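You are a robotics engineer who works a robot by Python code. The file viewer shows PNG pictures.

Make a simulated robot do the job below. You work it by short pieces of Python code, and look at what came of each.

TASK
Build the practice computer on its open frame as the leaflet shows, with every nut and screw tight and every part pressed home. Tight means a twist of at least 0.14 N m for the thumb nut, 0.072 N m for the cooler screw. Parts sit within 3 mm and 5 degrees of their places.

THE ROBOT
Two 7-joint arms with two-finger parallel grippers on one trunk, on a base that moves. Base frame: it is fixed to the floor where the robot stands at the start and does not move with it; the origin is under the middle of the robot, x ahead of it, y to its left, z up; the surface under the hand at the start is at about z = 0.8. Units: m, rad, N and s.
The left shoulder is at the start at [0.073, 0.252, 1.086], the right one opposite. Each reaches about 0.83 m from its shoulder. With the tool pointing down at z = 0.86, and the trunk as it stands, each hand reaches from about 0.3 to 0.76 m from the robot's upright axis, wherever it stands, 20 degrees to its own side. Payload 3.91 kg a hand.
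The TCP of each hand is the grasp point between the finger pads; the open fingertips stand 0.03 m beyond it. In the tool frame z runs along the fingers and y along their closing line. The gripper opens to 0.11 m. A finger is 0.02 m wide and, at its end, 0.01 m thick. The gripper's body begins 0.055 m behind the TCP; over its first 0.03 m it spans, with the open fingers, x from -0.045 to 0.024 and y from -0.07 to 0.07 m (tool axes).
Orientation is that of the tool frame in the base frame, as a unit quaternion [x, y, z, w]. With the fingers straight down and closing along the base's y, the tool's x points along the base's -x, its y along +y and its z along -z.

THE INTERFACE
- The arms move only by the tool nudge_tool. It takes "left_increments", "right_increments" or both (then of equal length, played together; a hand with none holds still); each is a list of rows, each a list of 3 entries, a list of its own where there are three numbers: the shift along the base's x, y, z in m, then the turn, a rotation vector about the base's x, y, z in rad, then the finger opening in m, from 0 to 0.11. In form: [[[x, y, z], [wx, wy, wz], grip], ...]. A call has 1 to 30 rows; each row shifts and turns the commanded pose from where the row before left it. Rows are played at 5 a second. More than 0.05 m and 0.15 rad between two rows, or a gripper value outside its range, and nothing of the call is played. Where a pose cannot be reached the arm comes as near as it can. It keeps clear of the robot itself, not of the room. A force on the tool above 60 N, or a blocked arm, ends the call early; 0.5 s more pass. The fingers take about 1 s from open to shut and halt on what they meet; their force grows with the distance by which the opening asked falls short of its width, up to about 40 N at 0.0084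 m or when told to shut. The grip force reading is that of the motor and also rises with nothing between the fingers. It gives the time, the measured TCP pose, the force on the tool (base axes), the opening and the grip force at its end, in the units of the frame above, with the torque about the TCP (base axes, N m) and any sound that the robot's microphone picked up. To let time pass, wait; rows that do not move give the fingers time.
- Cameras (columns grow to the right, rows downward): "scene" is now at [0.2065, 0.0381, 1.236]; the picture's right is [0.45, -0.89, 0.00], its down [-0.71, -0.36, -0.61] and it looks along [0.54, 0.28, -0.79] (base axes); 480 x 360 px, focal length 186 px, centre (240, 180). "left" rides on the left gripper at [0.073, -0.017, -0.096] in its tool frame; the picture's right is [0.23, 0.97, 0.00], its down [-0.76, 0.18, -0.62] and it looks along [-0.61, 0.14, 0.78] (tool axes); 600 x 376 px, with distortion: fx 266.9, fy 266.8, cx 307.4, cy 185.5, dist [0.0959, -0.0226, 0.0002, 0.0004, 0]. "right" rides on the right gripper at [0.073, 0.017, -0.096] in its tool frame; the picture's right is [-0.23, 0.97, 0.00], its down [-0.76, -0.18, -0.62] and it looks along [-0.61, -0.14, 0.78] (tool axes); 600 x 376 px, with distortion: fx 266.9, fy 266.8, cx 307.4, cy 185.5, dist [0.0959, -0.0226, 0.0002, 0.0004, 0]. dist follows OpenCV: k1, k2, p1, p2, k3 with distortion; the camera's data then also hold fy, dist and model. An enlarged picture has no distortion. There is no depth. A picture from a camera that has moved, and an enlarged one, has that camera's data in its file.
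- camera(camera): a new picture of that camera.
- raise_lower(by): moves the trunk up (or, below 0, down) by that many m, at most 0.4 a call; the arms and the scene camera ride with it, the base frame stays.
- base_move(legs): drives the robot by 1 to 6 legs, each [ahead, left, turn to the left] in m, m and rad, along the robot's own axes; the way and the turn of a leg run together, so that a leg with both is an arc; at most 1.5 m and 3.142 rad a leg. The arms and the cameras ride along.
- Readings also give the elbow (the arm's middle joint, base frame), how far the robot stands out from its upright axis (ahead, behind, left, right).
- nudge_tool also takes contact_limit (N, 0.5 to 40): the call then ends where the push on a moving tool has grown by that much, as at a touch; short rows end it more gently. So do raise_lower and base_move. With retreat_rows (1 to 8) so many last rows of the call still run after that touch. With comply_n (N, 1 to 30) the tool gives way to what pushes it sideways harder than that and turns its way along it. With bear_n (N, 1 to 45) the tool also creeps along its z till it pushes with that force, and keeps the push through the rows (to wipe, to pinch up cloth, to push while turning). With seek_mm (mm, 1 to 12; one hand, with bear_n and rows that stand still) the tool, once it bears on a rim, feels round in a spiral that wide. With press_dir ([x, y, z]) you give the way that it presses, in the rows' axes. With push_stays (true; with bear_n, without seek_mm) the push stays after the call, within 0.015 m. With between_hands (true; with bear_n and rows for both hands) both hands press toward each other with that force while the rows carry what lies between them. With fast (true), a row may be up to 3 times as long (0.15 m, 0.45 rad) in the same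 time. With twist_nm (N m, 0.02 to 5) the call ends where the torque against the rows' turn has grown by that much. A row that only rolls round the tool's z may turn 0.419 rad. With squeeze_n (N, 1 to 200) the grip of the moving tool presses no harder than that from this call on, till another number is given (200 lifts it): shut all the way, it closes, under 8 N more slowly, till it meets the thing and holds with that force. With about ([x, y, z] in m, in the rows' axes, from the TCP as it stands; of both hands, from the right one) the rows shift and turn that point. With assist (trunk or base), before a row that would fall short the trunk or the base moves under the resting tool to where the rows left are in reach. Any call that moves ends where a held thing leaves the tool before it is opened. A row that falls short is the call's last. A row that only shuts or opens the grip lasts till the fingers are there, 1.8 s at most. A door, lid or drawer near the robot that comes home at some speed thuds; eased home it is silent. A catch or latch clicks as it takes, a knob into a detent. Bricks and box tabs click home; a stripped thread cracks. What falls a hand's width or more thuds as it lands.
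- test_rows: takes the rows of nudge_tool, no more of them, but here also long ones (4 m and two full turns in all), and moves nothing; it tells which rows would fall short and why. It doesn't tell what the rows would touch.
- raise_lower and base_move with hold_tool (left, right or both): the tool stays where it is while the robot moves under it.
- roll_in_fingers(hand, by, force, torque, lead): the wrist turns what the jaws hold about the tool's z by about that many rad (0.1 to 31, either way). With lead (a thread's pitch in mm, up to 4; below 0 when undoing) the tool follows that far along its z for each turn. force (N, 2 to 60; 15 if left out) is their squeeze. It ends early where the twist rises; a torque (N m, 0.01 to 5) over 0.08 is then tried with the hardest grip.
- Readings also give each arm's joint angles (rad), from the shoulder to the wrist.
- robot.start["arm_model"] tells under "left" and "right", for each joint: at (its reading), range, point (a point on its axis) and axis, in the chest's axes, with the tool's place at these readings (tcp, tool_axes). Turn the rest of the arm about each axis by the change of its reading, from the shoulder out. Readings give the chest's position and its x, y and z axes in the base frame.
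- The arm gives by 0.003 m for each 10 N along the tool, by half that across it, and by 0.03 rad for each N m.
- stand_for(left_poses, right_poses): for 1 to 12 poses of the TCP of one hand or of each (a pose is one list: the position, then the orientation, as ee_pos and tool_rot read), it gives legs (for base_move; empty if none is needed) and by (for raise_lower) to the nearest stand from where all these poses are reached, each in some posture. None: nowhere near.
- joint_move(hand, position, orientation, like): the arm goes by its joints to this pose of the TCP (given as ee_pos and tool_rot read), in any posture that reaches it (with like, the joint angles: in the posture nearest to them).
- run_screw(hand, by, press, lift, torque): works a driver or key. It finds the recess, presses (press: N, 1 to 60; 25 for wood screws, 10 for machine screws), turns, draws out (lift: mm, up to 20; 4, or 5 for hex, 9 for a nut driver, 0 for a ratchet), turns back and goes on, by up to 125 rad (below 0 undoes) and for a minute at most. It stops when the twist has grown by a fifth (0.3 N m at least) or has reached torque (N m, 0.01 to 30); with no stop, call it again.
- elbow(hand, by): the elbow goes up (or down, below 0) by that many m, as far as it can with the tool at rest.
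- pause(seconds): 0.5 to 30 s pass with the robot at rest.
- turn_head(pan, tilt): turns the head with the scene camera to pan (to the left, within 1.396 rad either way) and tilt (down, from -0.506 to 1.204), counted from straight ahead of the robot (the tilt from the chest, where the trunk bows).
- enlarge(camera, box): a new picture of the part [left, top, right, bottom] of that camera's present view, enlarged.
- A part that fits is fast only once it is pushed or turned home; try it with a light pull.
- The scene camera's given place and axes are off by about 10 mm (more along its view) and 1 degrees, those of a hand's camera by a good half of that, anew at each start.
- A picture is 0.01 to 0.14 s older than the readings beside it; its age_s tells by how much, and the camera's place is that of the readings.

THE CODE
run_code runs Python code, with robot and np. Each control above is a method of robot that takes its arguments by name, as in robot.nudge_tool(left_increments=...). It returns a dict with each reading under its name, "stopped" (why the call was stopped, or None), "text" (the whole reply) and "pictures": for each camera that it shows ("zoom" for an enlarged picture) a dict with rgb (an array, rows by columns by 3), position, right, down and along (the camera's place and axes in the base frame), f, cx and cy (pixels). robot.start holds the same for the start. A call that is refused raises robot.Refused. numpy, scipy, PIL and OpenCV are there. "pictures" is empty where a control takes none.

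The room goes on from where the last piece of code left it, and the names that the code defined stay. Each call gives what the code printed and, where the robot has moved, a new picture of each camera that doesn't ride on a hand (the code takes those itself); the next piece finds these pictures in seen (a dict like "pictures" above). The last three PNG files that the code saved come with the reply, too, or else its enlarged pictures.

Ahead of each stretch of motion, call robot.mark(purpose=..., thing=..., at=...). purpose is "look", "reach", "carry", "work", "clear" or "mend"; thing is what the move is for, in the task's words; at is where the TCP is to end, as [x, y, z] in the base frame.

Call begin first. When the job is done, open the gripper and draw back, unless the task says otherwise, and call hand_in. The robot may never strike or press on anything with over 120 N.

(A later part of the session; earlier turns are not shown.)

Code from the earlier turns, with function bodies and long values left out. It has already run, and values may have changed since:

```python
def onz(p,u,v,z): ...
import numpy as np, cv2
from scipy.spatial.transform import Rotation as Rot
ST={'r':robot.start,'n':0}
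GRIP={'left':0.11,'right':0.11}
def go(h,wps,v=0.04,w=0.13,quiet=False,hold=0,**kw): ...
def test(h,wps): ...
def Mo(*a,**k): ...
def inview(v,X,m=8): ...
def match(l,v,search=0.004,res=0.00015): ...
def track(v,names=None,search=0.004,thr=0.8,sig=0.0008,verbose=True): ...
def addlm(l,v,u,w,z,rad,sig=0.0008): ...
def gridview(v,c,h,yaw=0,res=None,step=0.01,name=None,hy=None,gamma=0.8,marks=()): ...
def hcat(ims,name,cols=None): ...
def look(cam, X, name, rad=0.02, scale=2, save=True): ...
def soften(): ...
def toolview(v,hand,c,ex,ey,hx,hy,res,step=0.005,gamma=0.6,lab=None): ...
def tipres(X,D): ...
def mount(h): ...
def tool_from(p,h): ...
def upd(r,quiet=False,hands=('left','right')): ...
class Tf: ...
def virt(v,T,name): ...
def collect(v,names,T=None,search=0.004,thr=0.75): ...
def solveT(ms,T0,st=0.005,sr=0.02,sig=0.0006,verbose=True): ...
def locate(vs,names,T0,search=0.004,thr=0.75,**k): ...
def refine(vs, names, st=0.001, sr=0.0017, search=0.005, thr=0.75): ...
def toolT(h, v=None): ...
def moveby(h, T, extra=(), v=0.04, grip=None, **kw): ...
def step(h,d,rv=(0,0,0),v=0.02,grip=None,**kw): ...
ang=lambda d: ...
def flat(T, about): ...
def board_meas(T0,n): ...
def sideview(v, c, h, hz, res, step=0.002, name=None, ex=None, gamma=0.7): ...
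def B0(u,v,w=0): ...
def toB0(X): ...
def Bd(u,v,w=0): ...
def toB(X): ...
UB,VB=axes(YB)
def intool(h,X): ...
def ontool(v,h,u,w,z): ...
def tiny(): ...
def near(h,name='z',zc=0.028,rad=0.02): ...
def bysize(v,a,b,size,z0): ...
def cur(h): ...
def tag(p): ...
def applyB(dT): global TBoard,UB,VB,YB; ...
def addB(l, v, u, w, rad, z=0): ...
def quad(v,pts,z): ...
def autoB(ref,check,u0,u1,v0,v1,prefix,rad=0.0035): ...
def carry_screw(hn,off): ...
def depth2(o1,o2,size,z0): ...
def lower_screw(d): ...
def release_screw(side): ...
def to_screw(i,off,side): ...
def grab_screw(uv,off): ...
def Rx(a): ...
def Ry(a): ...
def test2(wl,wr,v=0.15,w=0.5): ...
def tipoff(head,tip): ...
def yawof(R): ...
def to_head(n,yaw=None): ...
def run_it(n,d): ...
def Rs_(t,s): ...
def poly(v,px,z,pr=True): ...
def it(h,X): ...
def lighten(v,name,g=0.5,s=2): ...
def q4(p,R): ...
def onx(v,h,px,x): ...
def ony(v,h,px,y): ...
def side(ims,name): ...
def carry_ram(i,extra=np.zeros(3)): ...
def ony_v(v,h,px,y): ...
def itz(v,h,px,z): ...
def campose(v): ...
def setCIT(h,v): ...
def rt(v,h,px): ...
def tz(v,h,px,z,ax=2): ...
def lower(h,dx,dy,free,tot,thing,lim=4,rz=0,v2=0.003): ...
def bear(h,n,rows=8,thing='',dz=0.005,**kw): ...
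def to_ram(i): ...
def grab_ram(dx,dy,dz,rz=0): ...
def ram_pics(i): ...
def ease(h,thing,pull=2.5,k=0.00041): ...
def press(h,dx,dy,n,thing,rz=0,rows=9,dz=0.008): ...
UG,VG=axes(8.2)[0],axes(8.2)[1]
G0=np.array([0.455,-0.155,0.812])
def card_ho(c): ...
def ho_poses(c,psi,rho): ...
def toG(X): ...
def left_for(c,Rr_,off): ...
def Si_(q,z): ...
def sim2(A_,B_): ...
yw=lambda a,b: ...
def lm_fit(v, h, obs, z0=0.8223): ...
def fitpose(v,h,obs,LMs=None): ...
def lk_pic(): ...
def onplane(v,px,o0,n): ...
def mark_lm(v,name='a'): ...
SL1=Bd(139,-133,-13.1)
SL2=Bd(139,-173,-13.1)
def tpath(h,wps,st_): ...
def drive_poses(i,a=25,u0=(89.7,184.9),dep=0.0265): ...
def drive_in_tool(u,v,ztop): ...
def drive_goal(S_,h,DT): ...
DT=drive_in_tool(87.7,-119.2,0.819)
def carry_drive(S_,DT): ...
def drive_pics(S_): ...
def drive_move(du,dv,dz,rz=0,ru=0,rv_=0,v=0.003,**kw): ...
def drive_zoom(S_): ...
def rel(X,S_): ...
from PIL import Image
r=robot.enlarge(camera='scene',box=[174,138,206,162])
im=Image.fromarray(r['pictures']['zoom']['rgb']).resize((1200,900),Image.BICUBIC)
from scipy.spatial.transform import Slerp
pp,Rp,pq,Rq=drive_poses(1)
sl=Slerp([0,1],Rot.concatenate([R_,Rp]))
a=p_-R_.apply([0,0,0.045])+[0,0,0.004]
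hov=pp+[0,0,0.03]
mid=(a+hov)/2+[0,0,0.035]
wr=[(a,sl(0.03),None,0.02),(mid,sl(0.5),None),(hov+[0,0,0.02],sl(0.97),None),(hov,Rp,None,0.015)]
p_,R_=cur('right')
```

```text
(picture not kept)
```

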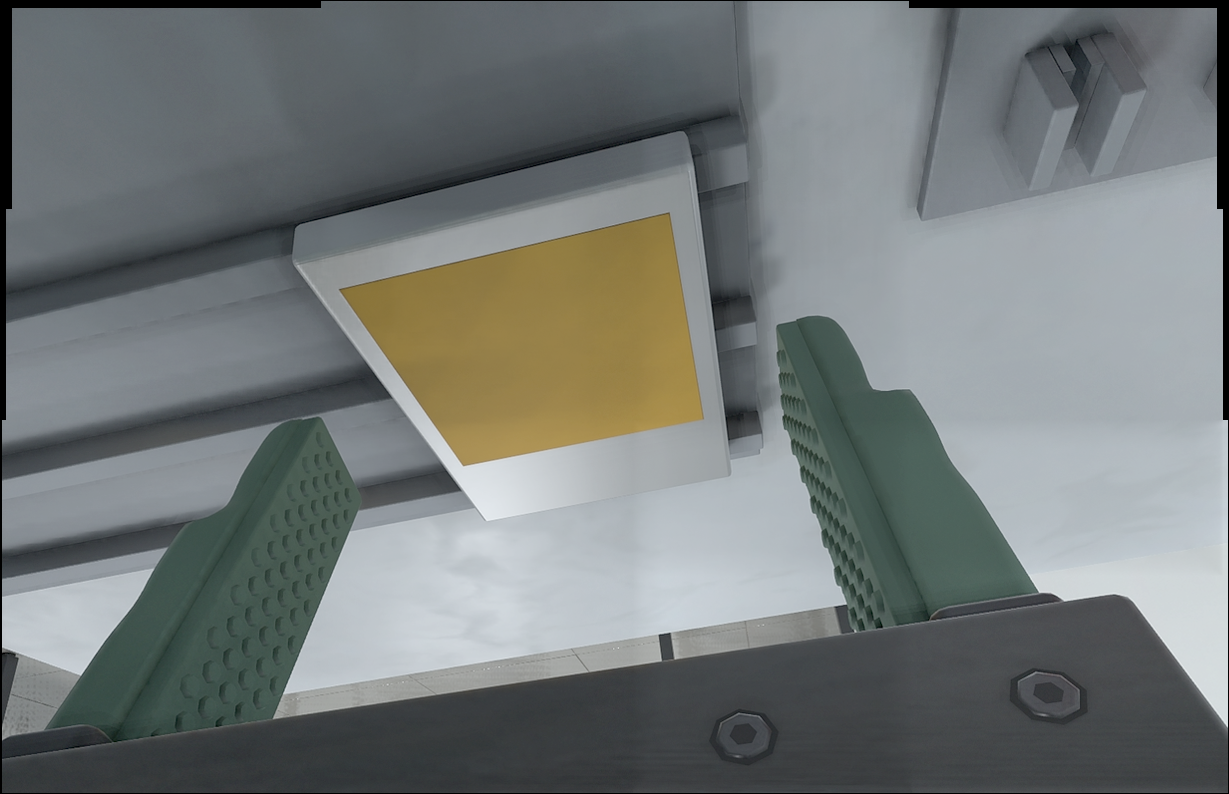

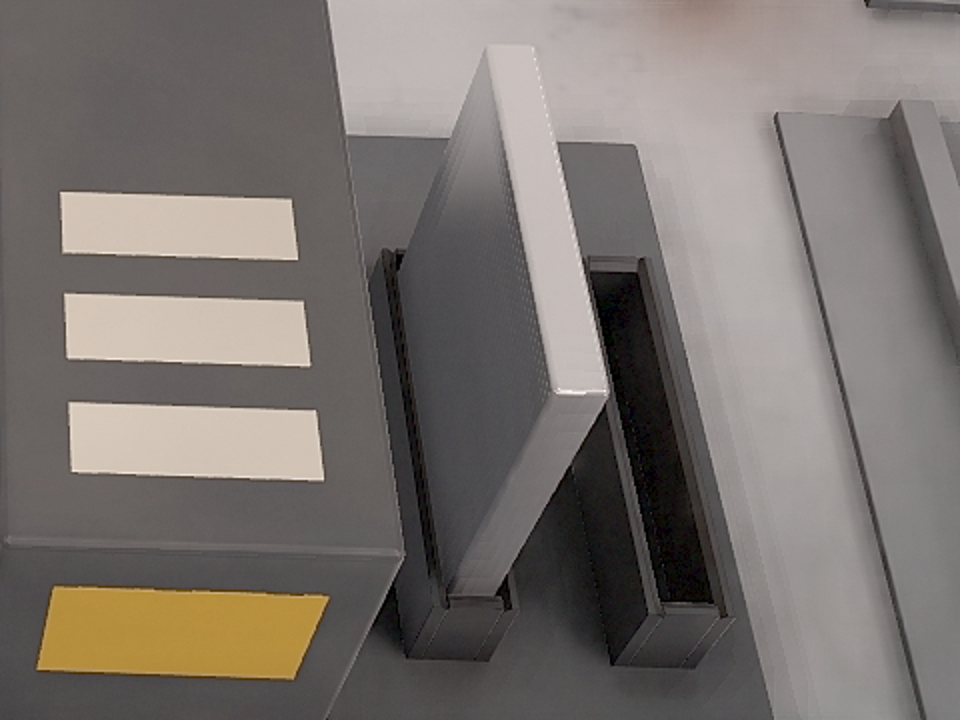

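```python
for zz in (0.817,0.818,0.819):
    A=[toG(onz('Rq',*px,zz)) for px in ((293,262),(694,166),(731,475),(486,521))]
    print(zz,np.round(A,1).tolist())
    print('   label',np.round([toG(onz('Rq',*px,zz)) for px in ((339,290),(669,213),(703,419),(463,465))],1).tolist())
p_,R_=cur('right'); print('tip',toG(p_+R_.apply([0,0,0.0265])),toG(p_), 'yaw', np.degrees(np.arctan2(*(R_.apply([0,1,0])[[1,0]]))))
print(toG(pp+Rp.apply([0,0,0.0265])))
```

```text
0.817 [[147.6, -20.9, 817.0], [218.2, -20.8, 817.0], [218.1, -121.6, 817.0], [147.6, -122.2, 817.0]]
   label [[151.8, -29.2, 817.0], [213.1, -29.0, 817.0], [213.0, -92.5, 817.0], [152.0, -92.2, 817.0]]
0.818 [[148.2, -20.1, 818.0], [218.2, -20.0, 818.0], [218.0, -119.9, 818.0], [148.2, -120.5, 818.0]]
   label [[152.4, -28.3, 818.0], [213.0, -28.1, 818.0], [213.0, -91.0, 818.0], [152.5, -90.8, 818.0]]
0.819 [[148.8, -19.3, 819.0], [218.1, -19.1, 819.0], [218.0, -118.2, 819.0], [148.8, -118.8, 819.0]]
   label [[152.9, -27.4, 819.0], [213.0, -27.2, 819.0], [213.0, -89.5, 819.0], [153.1, -89.3, 819.0]]
tip [185.89 -45.92 844.95] [185.88 -34.64 868.93] yaw 7.883328119251091
[184.9 -45.  814.3]
at 1043 s; pictures: none, as the robot has not moved
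```

```python
c2=G0+UG*0.18315+VG*(-0.045); c2[2]=0.8143
pp2=c2-Rp.apply([0,0,0.0265])
robot.mark(purpose='reach',thing='drive',at=pp2.tolist())
go('right',[(pp2+[0,0,0.016],Rp,None,0.005),(pp2,Rp,None,0.004)],contact_limit=4)
p_,R_=cur('right'); print('tip',toG(p_+R_.apply([0,0,0.0265])))
Mo('right','Rq',3,region=(100,0,520,270),show=False); tiny(); lighten('Rq','a',0.6,s=1)
```

```text
t=1044.5 stopped=None
 right p=[ 0.6406 -0.162   0.838 ] rv=[-17.76 -20.83 -80.25] w=0.0821 ff=0.0 F=[0.1 0.4 1.6] M=[-0.02  0.01  0.  ]
 err [-0.5  0.4 -0.3] [-0.12 -0.18  0.18]
tip [182.83 -44.62 813.99]
at 1045 s; pictures: scene, tiny.png, a.png
```

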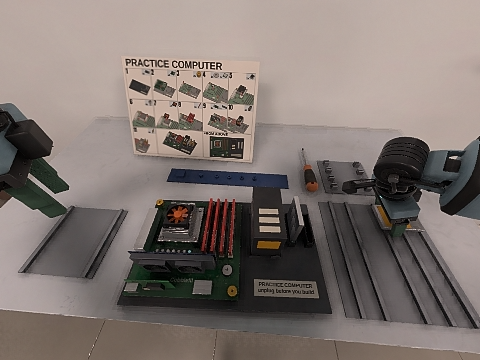

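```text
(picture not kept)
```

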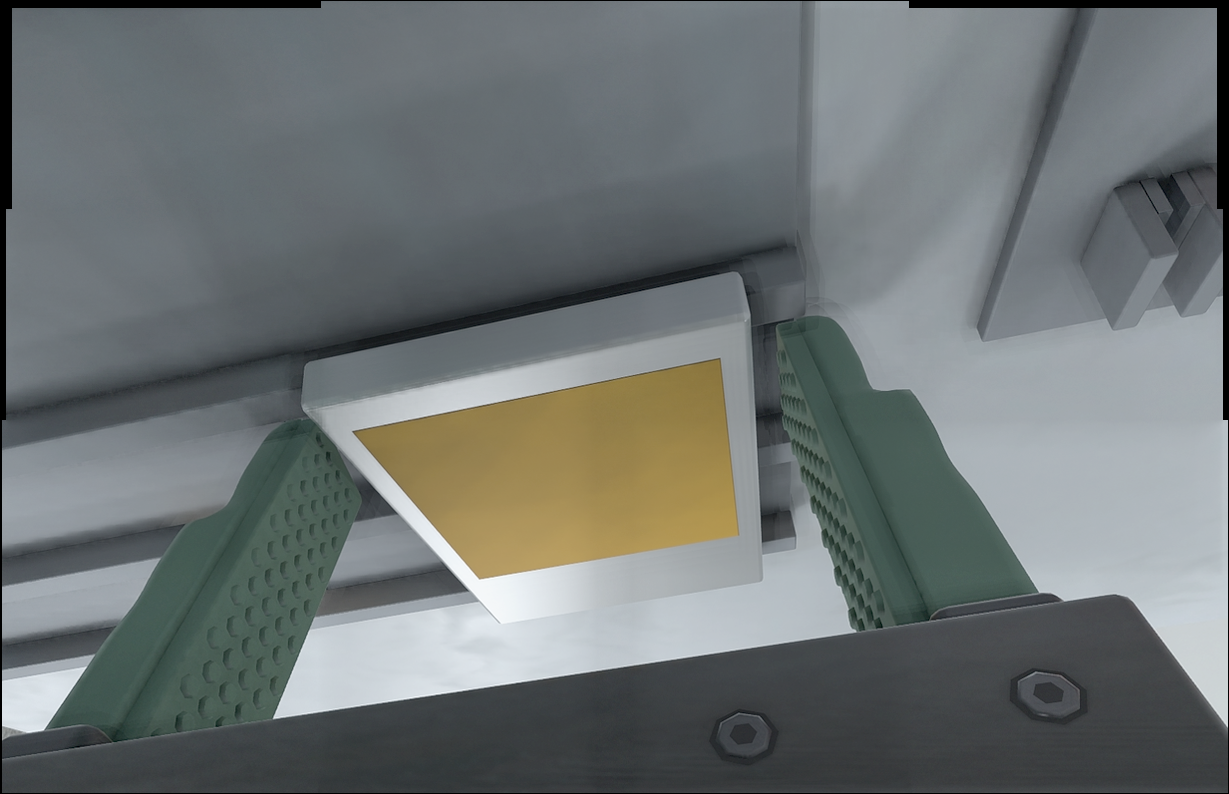

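```python
step('right',[0,0,0],grip=0.0,hold=2,squeeze_n=200)
Mo('right','Rq',3,region=(100,0,520,270),show=False); tiny(); lighten('Rq','a',0.6,s=1)
```

```text
t=1045.5 stopped=None
 right p=[ 0.6408 -0.162   0.8382] rv=[-17.9  -20.72 -80.22] w=0.0691 ff=40.3 F=[ 0.3  0.4 -0.3] M=[ 0.02 -0.04  0.  ]
 >> left_mean force: [-0.09, 0.08, 0.15] | right_mean force: [-0.22, 0.1, 0.07]
 err [ 0.2 -0.   0.2] [-0.03  0.16 -0.01]
at 1046 s; pictures: scene, tiny.png, a.png
```

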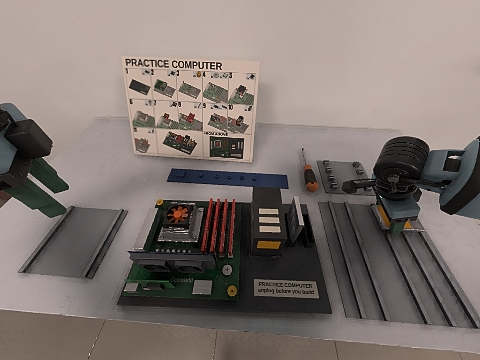

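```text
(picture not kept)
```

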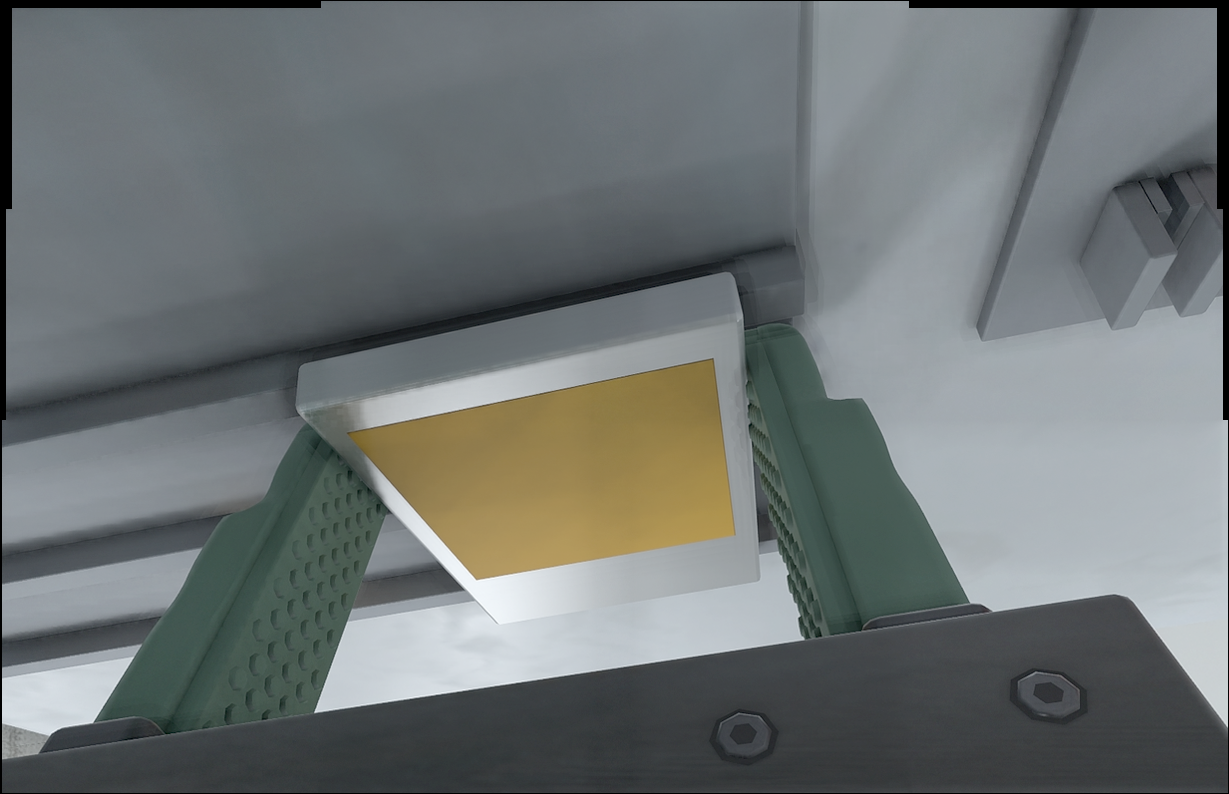

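```python
for zz in (0.818,0.8185,0.819):
    A=[toG(onz('Rq',*px,zz)) for px in ((296,410),(743,313),(760,581),(497,624))]
    print(zz,np.round(A,1).tolist())
    print('   label',np.round([toG(onz('Rq',*px,zz)) for px in ((346,432),(714,359),(735,535),(476,580))],1).tolist())
p_,R_=cur('right'); print('tip',toG(p_+R_.apply([0,0,0.0265])))
DT1=DT
DTn=drive_in_tool(182.9,-120.2,0.8182); print(DTn[0],DT1[0],(DTn[1]*DT1[1].inv()).as_rotvec(degrees=True))
```

```text
0.818 [[147.2, -20.9, 818.0], [217.7, -19.4, 818.0], [218.0, -120.8, 818.0], [147.4, -121.8, 818.0]]
   label [[151.6, -28.8, 818.0], [212.8, -28.5, 818.0], [213.0, -91.6, 818.0], [151.7, -92.7, 818.0]]
0.8185 [[147.6, -20.4, 818.5], [217.6, -18.8, 818.5], [217.9, -119.6, 818.5], [147.8, -120.6, 818.5]]
   label [[152.0, -28.1, 818.5], [212.8, -27.9, 818.5], [213.0, -90.6, 818.5], [152.1, -91.6, 818.5]]
0.819 [[148.0, -19.8, 819.0], [217.6, -18.3, 819.0], [217.9, -118.4, 819.0], [148.2, -119.3, 819.0]]
   label [[152.4, -27.5, 819.0], [212.8, -27.2, 819.0], [212.9, -89.6, 819.0], [152.4, -90.6, 819.0]]
tip [182.97 -44.66 814.22]
[-0.0681 -0.0003  0.0593] [-0.0674  0.0002  0.0573] [0.4064 0.0596 0.2218]
at 1046 s; pictures: none, as the robot has not moved
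```

```python
DT=drive_in_tool(182.7,-120.5,0.8183)
SL2c=SL2+UB*(-0.0024)+VB*0.0036
carry_drive(SL2c,DT)
drive_zoom(SL2)
p_,R_=cur('right'); O_=p_+R_.apply(DT[0]); print(rel(O_,SL2),(R_*DT[1]).as_matrix().round(4))
```

```text
every row is in reach [0.5564 0.0183 0.9346]
t=1050.7 stopped=None
 right p=[0.556  0.0192 0.9337] rv=[ 44.8   53.69 -70.28] w=0.0691 ff=40.0 F=[ 0.2 -0.2 -1.3] M=[ 0.02 -0.03 -0.03]
 err [-0.4  1.  -1. ] [ 0.07  0.11 -0.1 ]
[1.864, 1.309, -1.536, 2.082, -0.639, 0.771, -1.312]
[-2.7  4.8 37.1] [[ 0.9835  0.0019  0.1809]
 [ 0.1809 -0.0013 -0.9835]
 [-0.0016  1.     -0.0016]]
at 1051 s; pictures: scene, a.png, b.png
```

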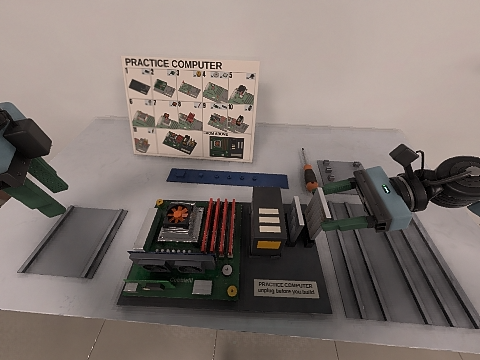

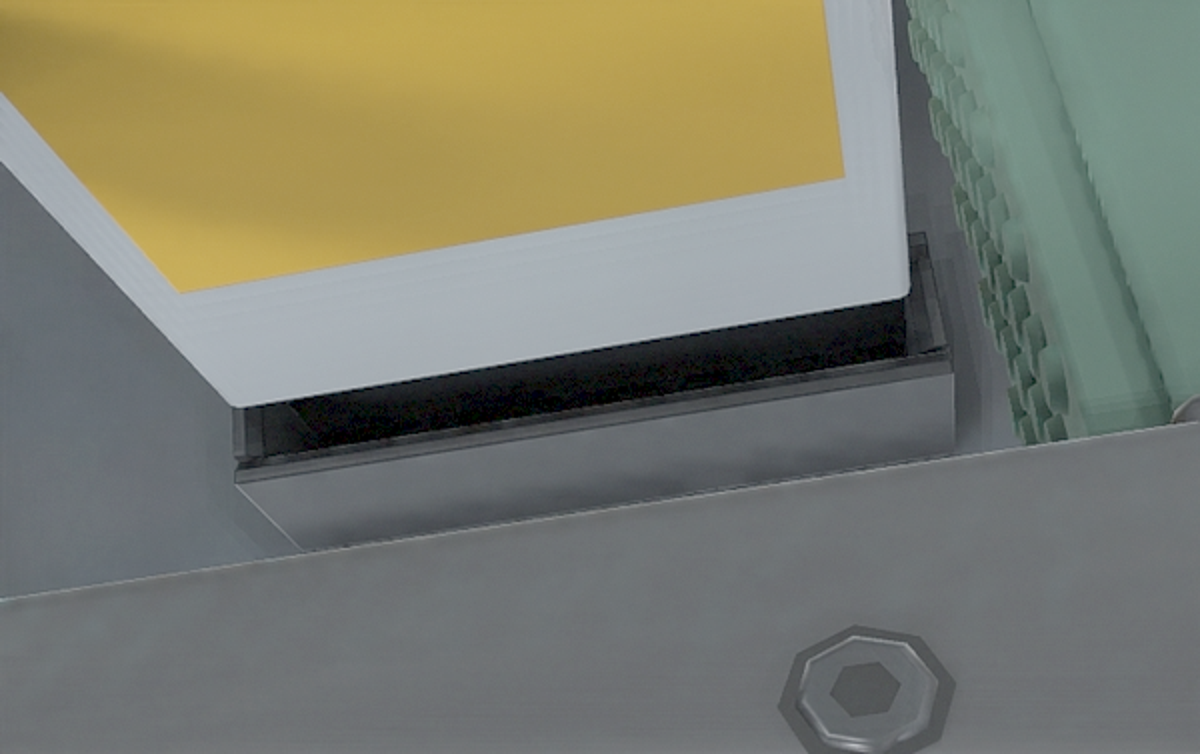

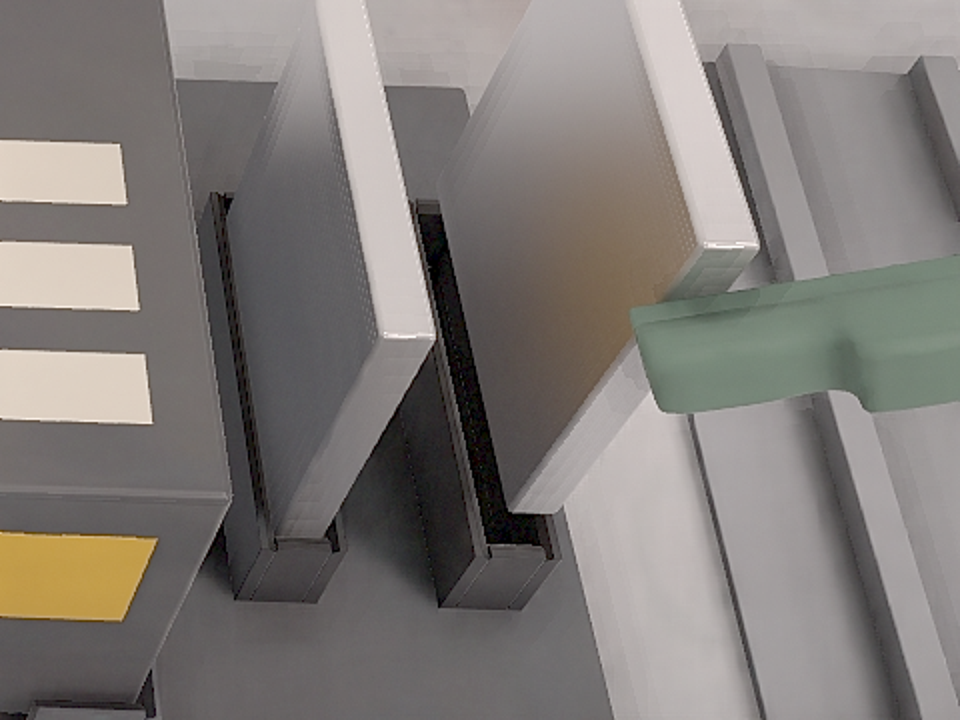

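```python
for zz in (0.8455,0.847):
    print('z',zz)
    for nm,px in (('drive L',(231,408)),('drive R',(910,296))):
        print(' hand',nm,rel(onz('z3',*px,zz),SL2))
    for nm,px in (('drive L',(507,512)),('drive R',(557,514)),('far L',(438,186))):
        print(' scene',nm,rel(onz('zs',*px,zz),SL2))
for nm,px in (('sl L',(235,482)),('sl R',(953,372))):
    print(' hand',nm,rel(onz('z3',*px,0.8355),SL2))
for nm,px in (('sl L',(475,557)),('sl R',(561,560)),('far L',(413,201))):
    print(' scene',nm,rel(onz('zs',*px,0.8355),SL2))
for zz in (0.9455,0.947):
    print([rel(onz('zs',*px,zz),SL2) for px in ((702,245),(758,244))])
```

```text
z 0.8455
 hand drive L [-38.1   0.2  36. ]
 hand drive R [32.7  0.5 36. ]
 scene drive L [-34.2   4.4  36. ]
 scene drive R [-34.3  -4.8  36. ]
 scene far L [35.4  3.6 36. ]
z 0.847
 hand drive L [-37.7  -0.4  37.5]
 hand drive R [32.7 -0.1 37.5]
 scene drive L [-34.9   5.   37.5]
 scene drive R [-35.   -4.2  37.5]
 scene far L [34.5  4.2 37.5]
 hand sl L [-41.1  -4.2  26. ]
 hand sl R [36.  -4.5 26. ]
 scene sl L [-38.9   8.5  26. ]
 scene sl R [-38.9  -7.6  26. ]
 scene far L [37.7  5.7 26. ]
[array([-35. ,   4.5, 136. ]), array([-34.5,  -4.1, 136. ])]
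[array([-35.8,   5.3, 137.5]), array([-35.4,  -3.2, 137.5])]
at 1051 s; pictures: none, as the robot has not moved
```

```python
p_,R_=cur('right')
robot.mark(purpose='carry',thing='drive',at=(p_-[0,0,0.0325]).tolist())
drive_move(0,-0.4,-32,v=0.003,contact_limit=7)
drive_zoom(SL2)
p_,R_=cur('right'); O_=p_+R_.apply(DT[0]); print(rel(O_,SL2))
```

```text
t=1053.3 stopped=None
 right p=[0.5566 0.0183 0.9023] rv=[ 44.89  53.6  -70.27] w=0.0691 ff=40.2 F=[-0.6  0.3 -1. ] M=[-0.02  0.01  0.02]
 err [ 0.5 -0.6  0.6] [ 0.01 -0.1  -0.05]
down 31.4
[-2.1  3.7  5.7]
at 1053 s; pictures: scene, a.png, b.png
```

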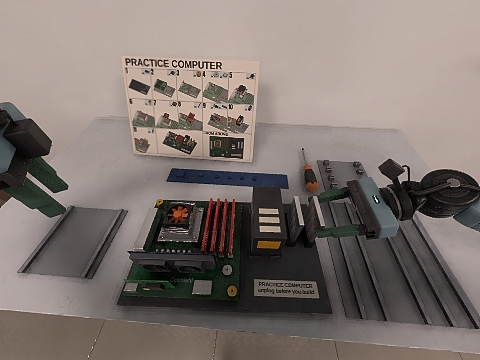

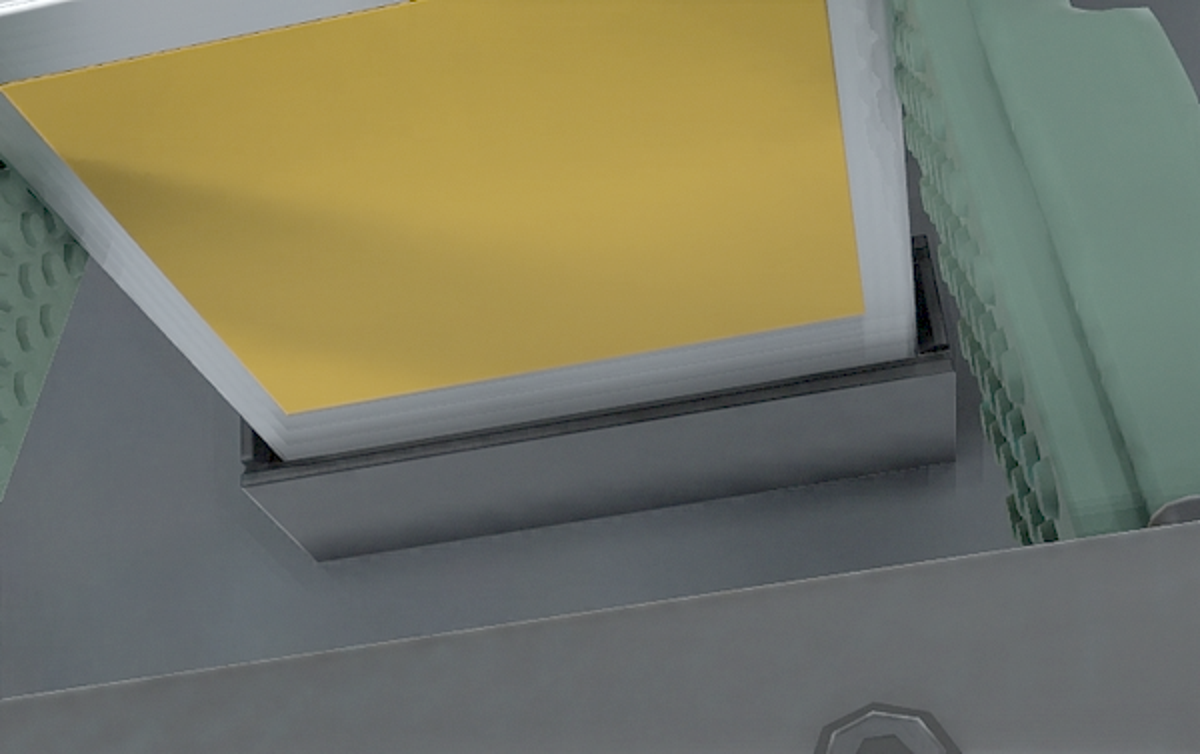

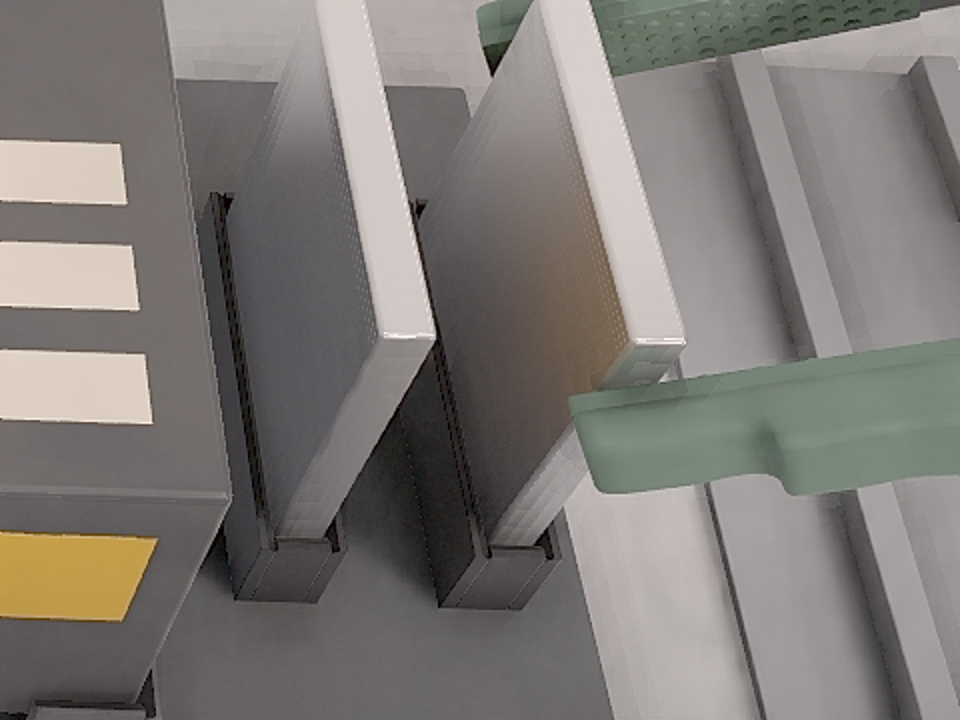

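```python
p_,R_=cur('right')
robot.mark(purpose='work',thing='drive',at=(p_-[0,0,0.0015]).tolist())
r=robot.nudge_tool(right_increments=[[[0,0,0],[0,0,0],GRIP['right']]]*6,bear_n=20,press_dir=[0,0,-1])
upd(r)
print((cur('right')[0]-p_)*1000)
p_,R_=cur('right'); O_=p_+R_.apply(DT[0]); print(rel(O_,SL2))
```

```text
t=1054.7 stopped=None
 left p=[0.4209 0.4676 1.0309] rv=[ -0.01   0.47 -50.17] w=0.0396 ff=0.1 F=[ 0.3  0.2 -0.3] M=[ 0.02  0.   -0.02]
 right p=[0.5569 0.0184 0.8996] rv=[ 45.01  54.02 -70.45] w=0.0691 ff=40.0 F=[-0.7 -0.8 18.1] M=[-0.01  0.35 -0.04]
 >> left_mean force: [0.23, -0.27, -0.06] | right_mean force: [-0.4, -0.59, 15.94] | heard: snap
[ 0.2991  0.1427 -2.7432]
[-2.2  4.3  3.1]
at 1055 s; pictures: scene
```

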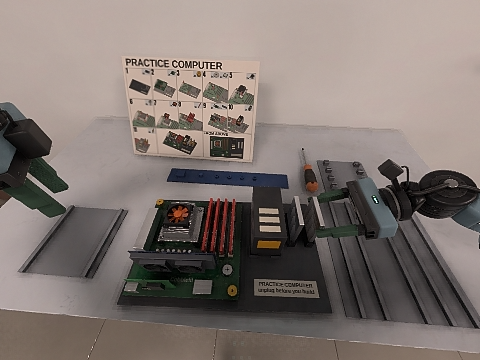

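```python
ok=ease('right','drive',pull=2.0,k=0.00042); print(ok)
drive_zoom(SL2)
p_,R_=cur('right'); O_=p_+R_.apply(DT[0]); print(rel(O_,SL2))
```

```text
t=1055.8 stopped=None
 right p=[0.5569 0.0184 0.8996] rv=[ 44.97  53.98 -70.47] w=0.0691 ff=39.9 F=[-0.3 -0.4 -3.6] M=[ 0.17  0.18 -0.05]
 >> left_mean force: [-0.26, 0.17, -0.02] | right_mean force: [-0.02, 0.49, -4.04]
 err [ 0.1  0.1 -8.5] [-0.05 -0.   -0.  ]
moved [ 0.  0. -0.]
True
[-2.2  4.2  3.1]
at 1056 s; pictures: scene, a.png, b.png
```

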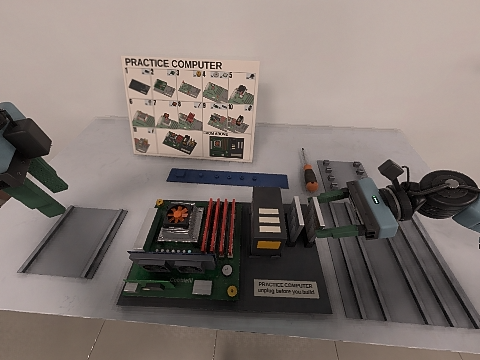

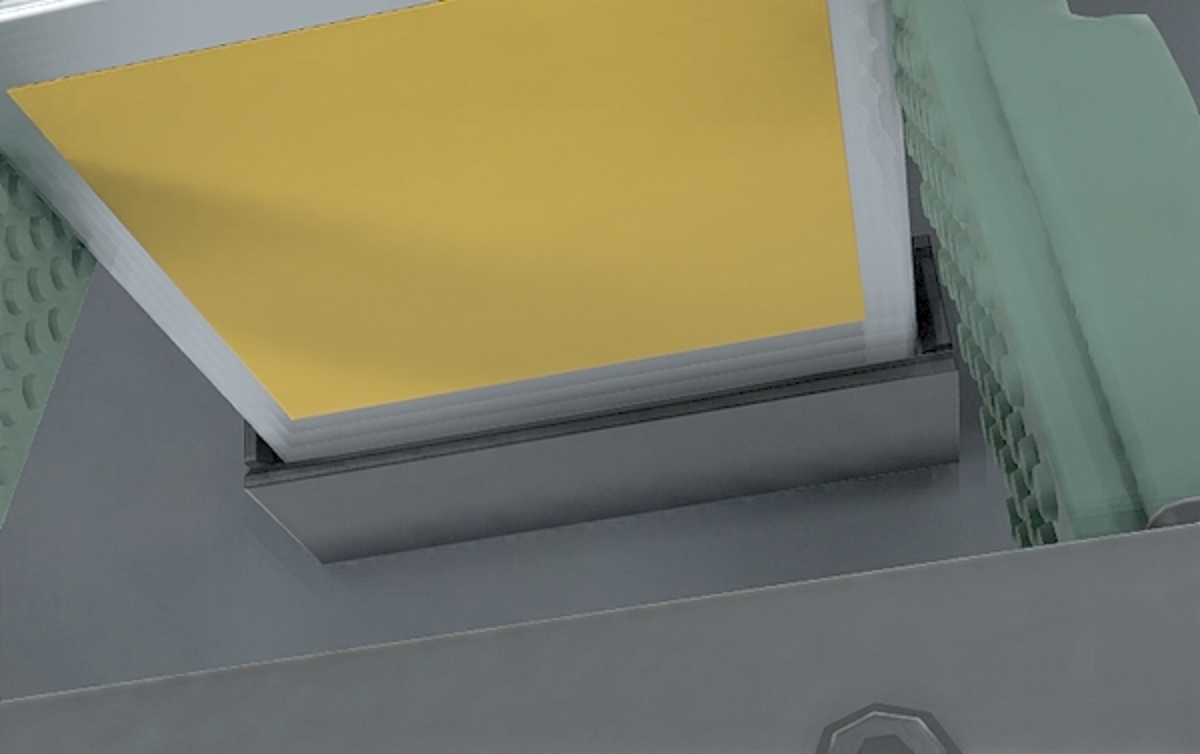

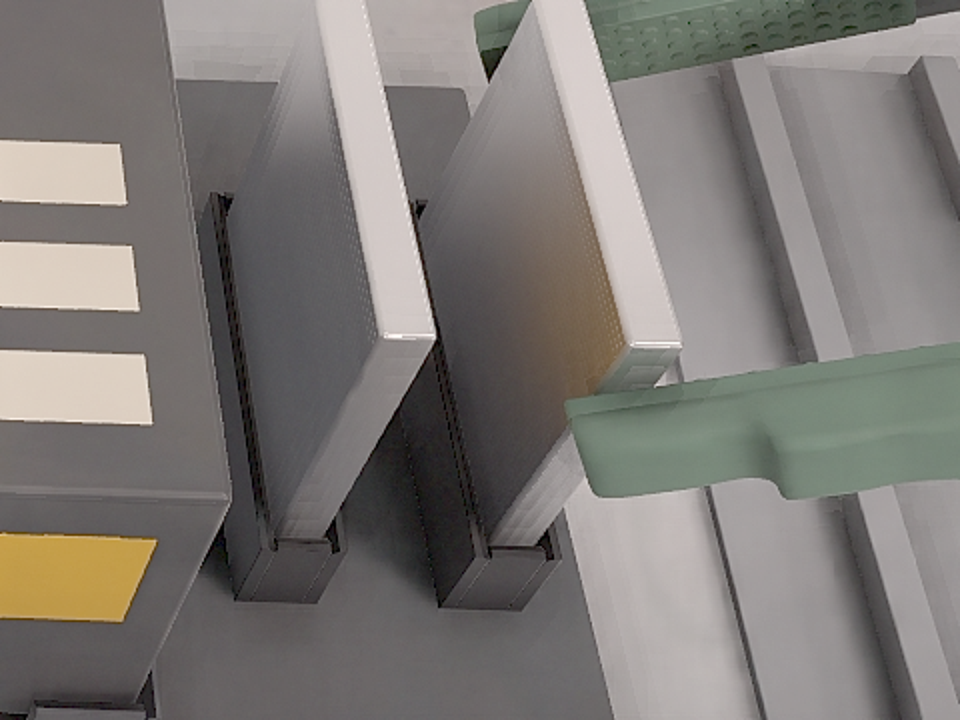

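```python
p_,R_=cur('right')
a=p_-R_.apply([0,0,0.045])+[0,0,0.004]; b=p_-R_.apply([0,0,0.15])+[0,0,0.05]
Rb=Rot.from_rotvec(np.radians(-12)*UB)*R_
wr=[(a,R_,None,0.02),(b,Rb,None)]
t=test('right',wr); print(t,b)
if t.startswith('every'):
    robot.mark(purpose='clear',thing='drive',at=b.tolist())
    step('right',[0,0,0],grip=0.084,hold=1)
    go('right',wr,v=0.03,w=0.1)
    r=robot.enlarge(camera='scene',box=[105,165,345,345]); Image.fromarray(r['pictures']['zoom']['rgb']).resize((960,720),Image.BICUBIC).save('a.png')
    r=robot.camera(camera='right'); Image.fromarray(r['pictures']['right']['rgb']).resize((1200,752),Image.BICUBIC).save('b.png')
```

```text
every row is in reach [ 0.5812 -0.1156  1.0124]
t=1056.6 stopped=None
 right p=[0.5572 0.0186 0.9019] rv=[ 44.93  53.17 -70.24] w=0.0838 ff=0.0 F=[0.6 0.8 0.2] M=[-0.01  0.02  0.01]
 >> left_mean force: [0.2, -0.27, -0.22] | right_mean force: [-0.06, -0.06, -1.48]
 err [0.3 0.2 2.4] [-0.45 -0.65  0.09]
t=1058.7 stopped=None
 right p=[ 0.5807 -0.116   1.0138] rv=[ 36.94  44.63 -73.73] w=0.0838 ff=0.0 F=[-0.4 -0.7 -0.4] M=[ 0.03 -0.01  0.01]
 err [-0.5 -0.4  1.3] [ 0.33  0.35 -0.1 ]
at 1059 s; pictures: scene, a.png, b.png
```

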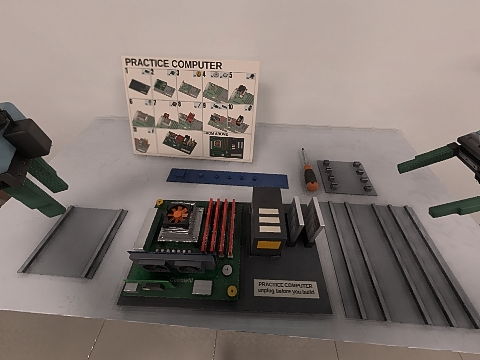

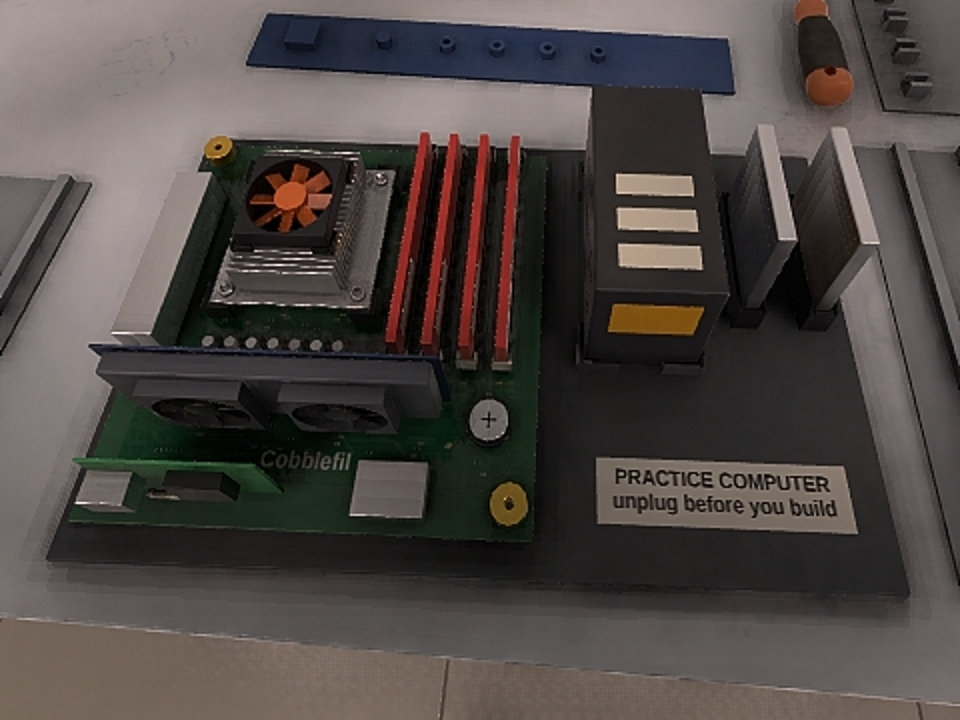

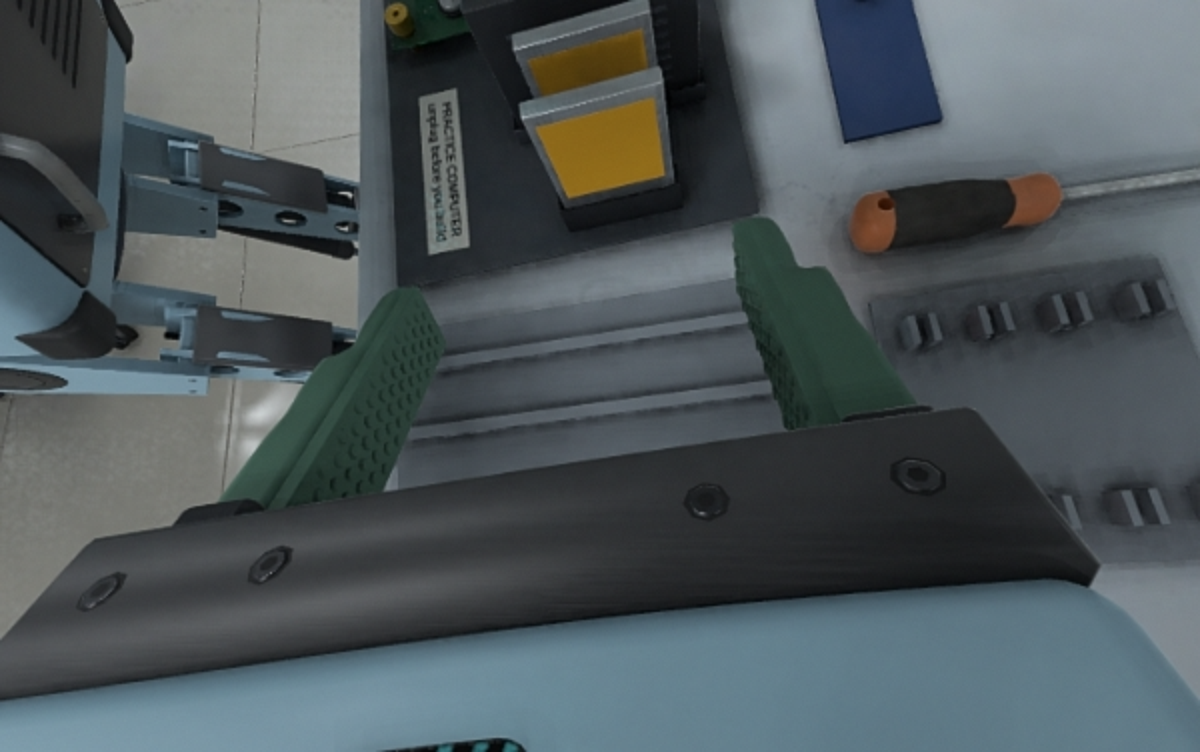

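```python
def ez(box,name,g=0.7,size=(1200,900)):
    r=robot.enlarge(camera='scene',box=box)
    im=Image.fromarray(r['pictures']['zoom']['rgb']).resize(size,Image.BICUBIC)
    a=np.array(im).astype(float)/255; a=np.clip(a/np.percentile(a,99.8),0,1)**g
    Image.fromarray((a*255).astype(np.uint8)).save(name+'.png')
ez([156,122,208,161],'a'); ez([200,124,252,163],'b'); ez([120,190,260,305],'c',0.6)
```

```text
at 1059 s; pictures: a.png, b.png, c.png
```

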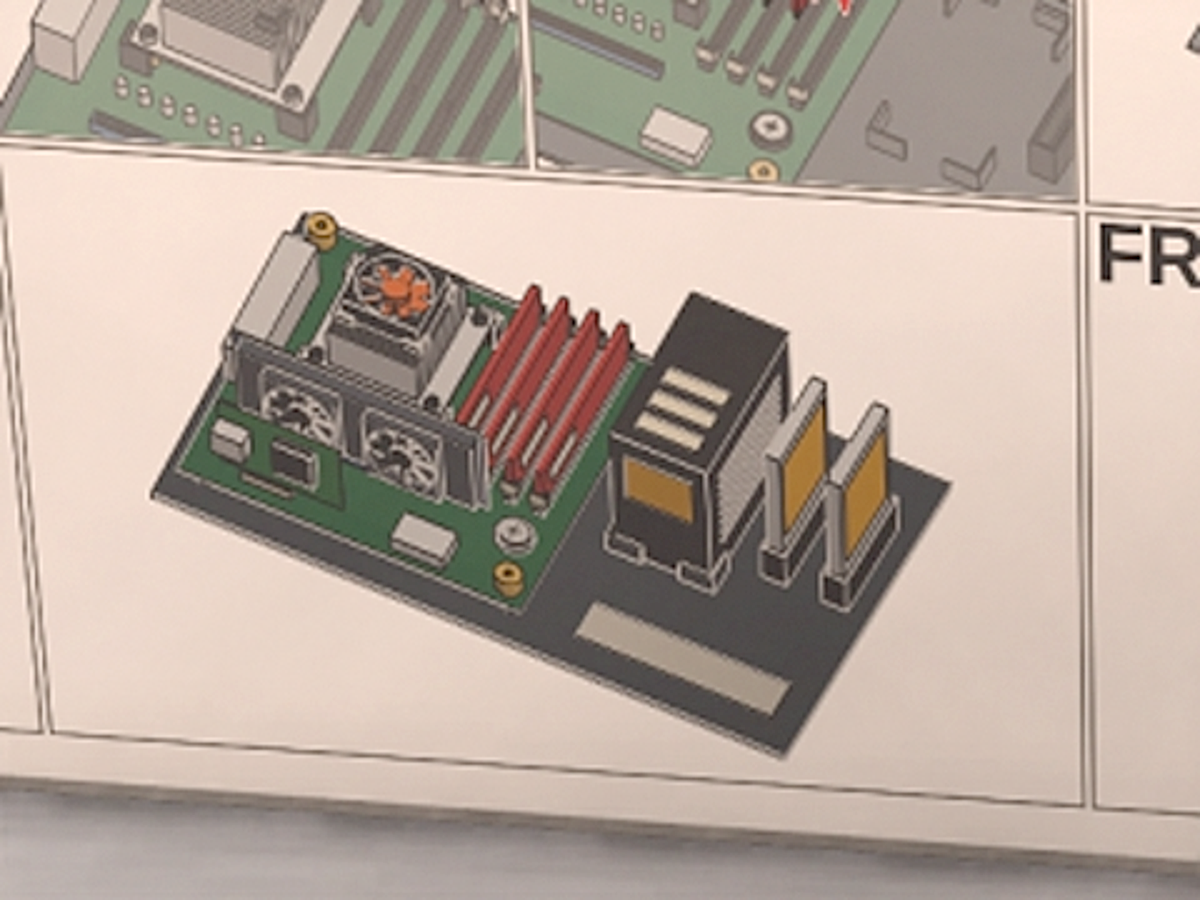

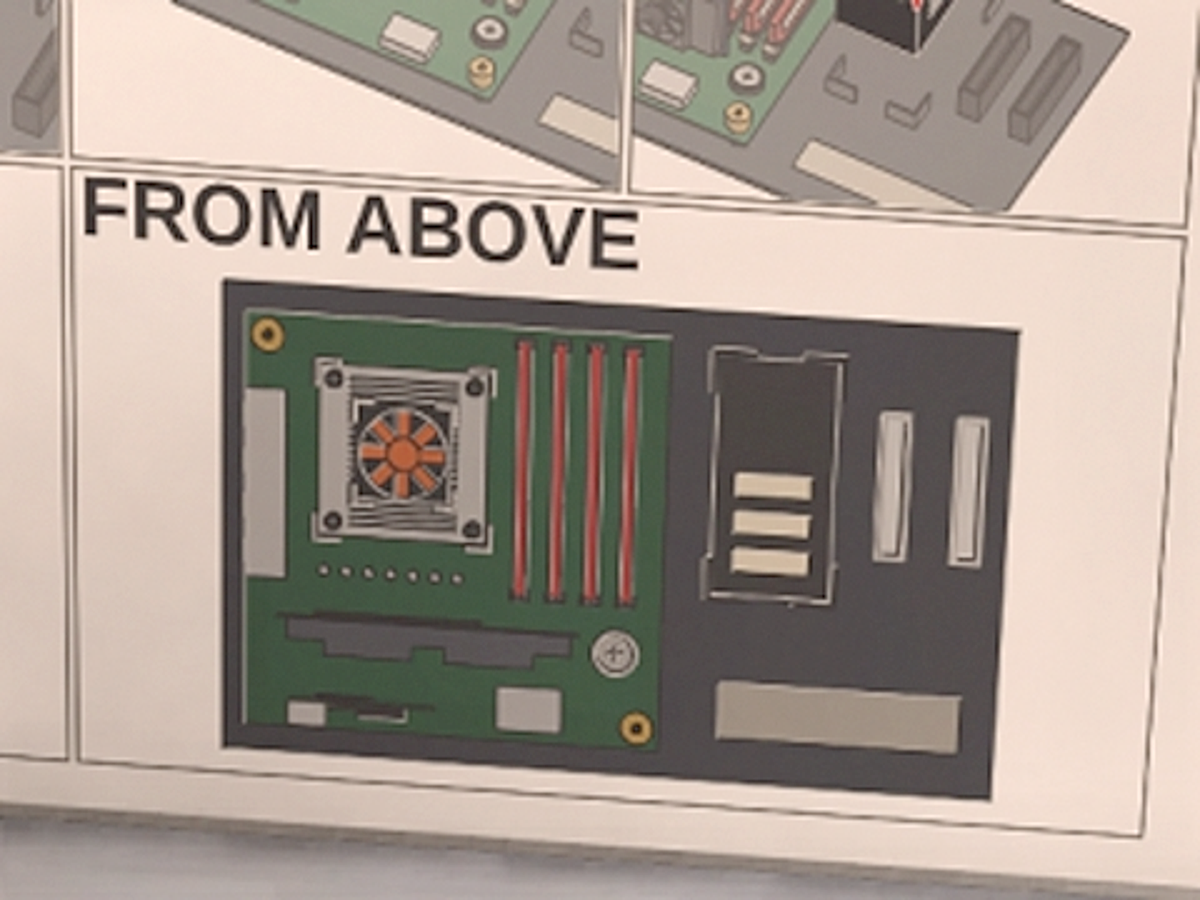

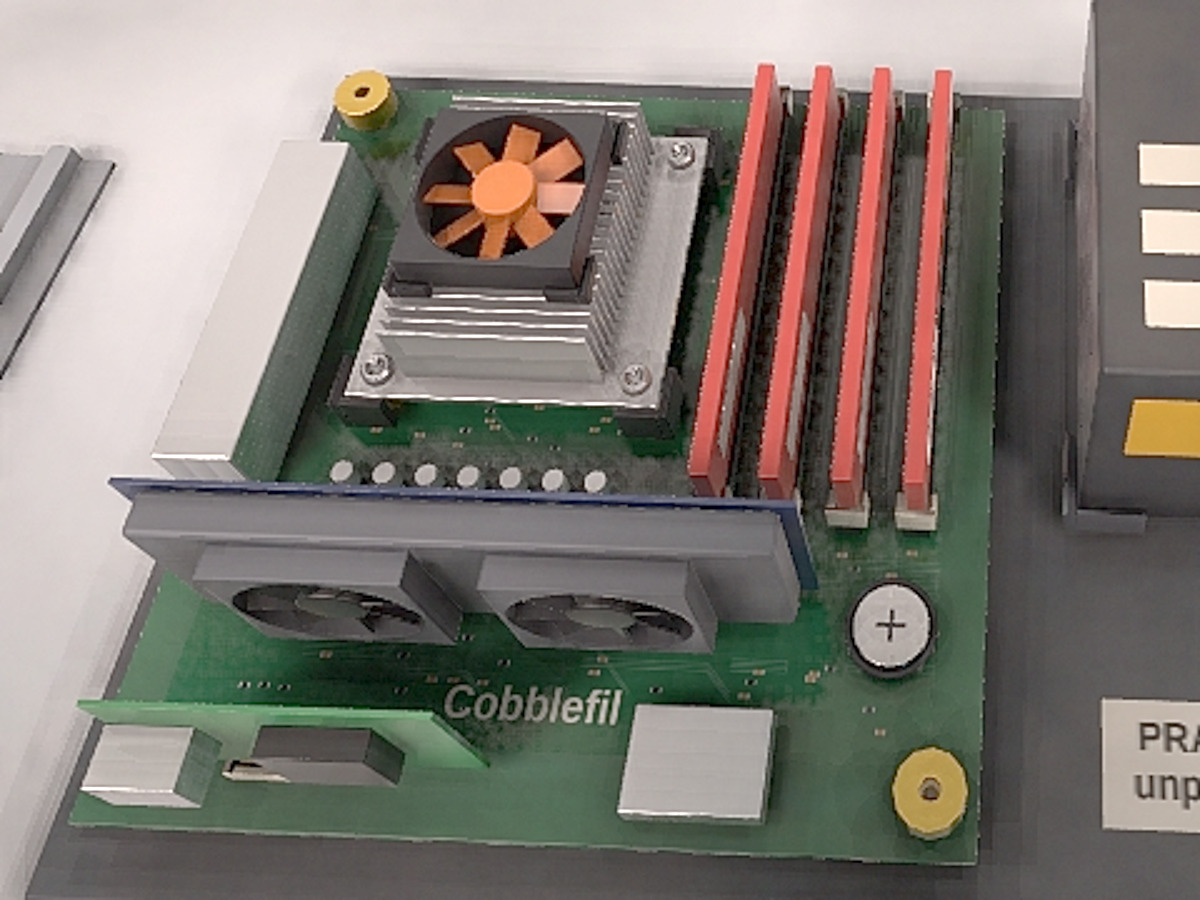

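```python
ez([238,180,338,265],'a',0.55); ez([285,135,385,210],'b',0.8)
r=robot.enlarge(camera='right',box=[200,0,400,125]); im=Image.fromarray(r['pictures']['zoom']['rgb']); im=im.resize((1200,int(1200*im.size[1]/im.size[0])),Image.BICUBIC)
a=(np.array(im)/255.)**0.55; Image.fromarray((a*255).astype(np.uint8)).save('c.png')
print(cur('left')[0],cur('right')[0],ST['r']['left_width'],ST['r']['right_width'])
```

```text
[0.4213 0.4681 1.0302] [ 0.5807 -0.116   1.0138] 0.0396 0.0838
at 1059 s; pictures: a.png, b.png, c.png
```

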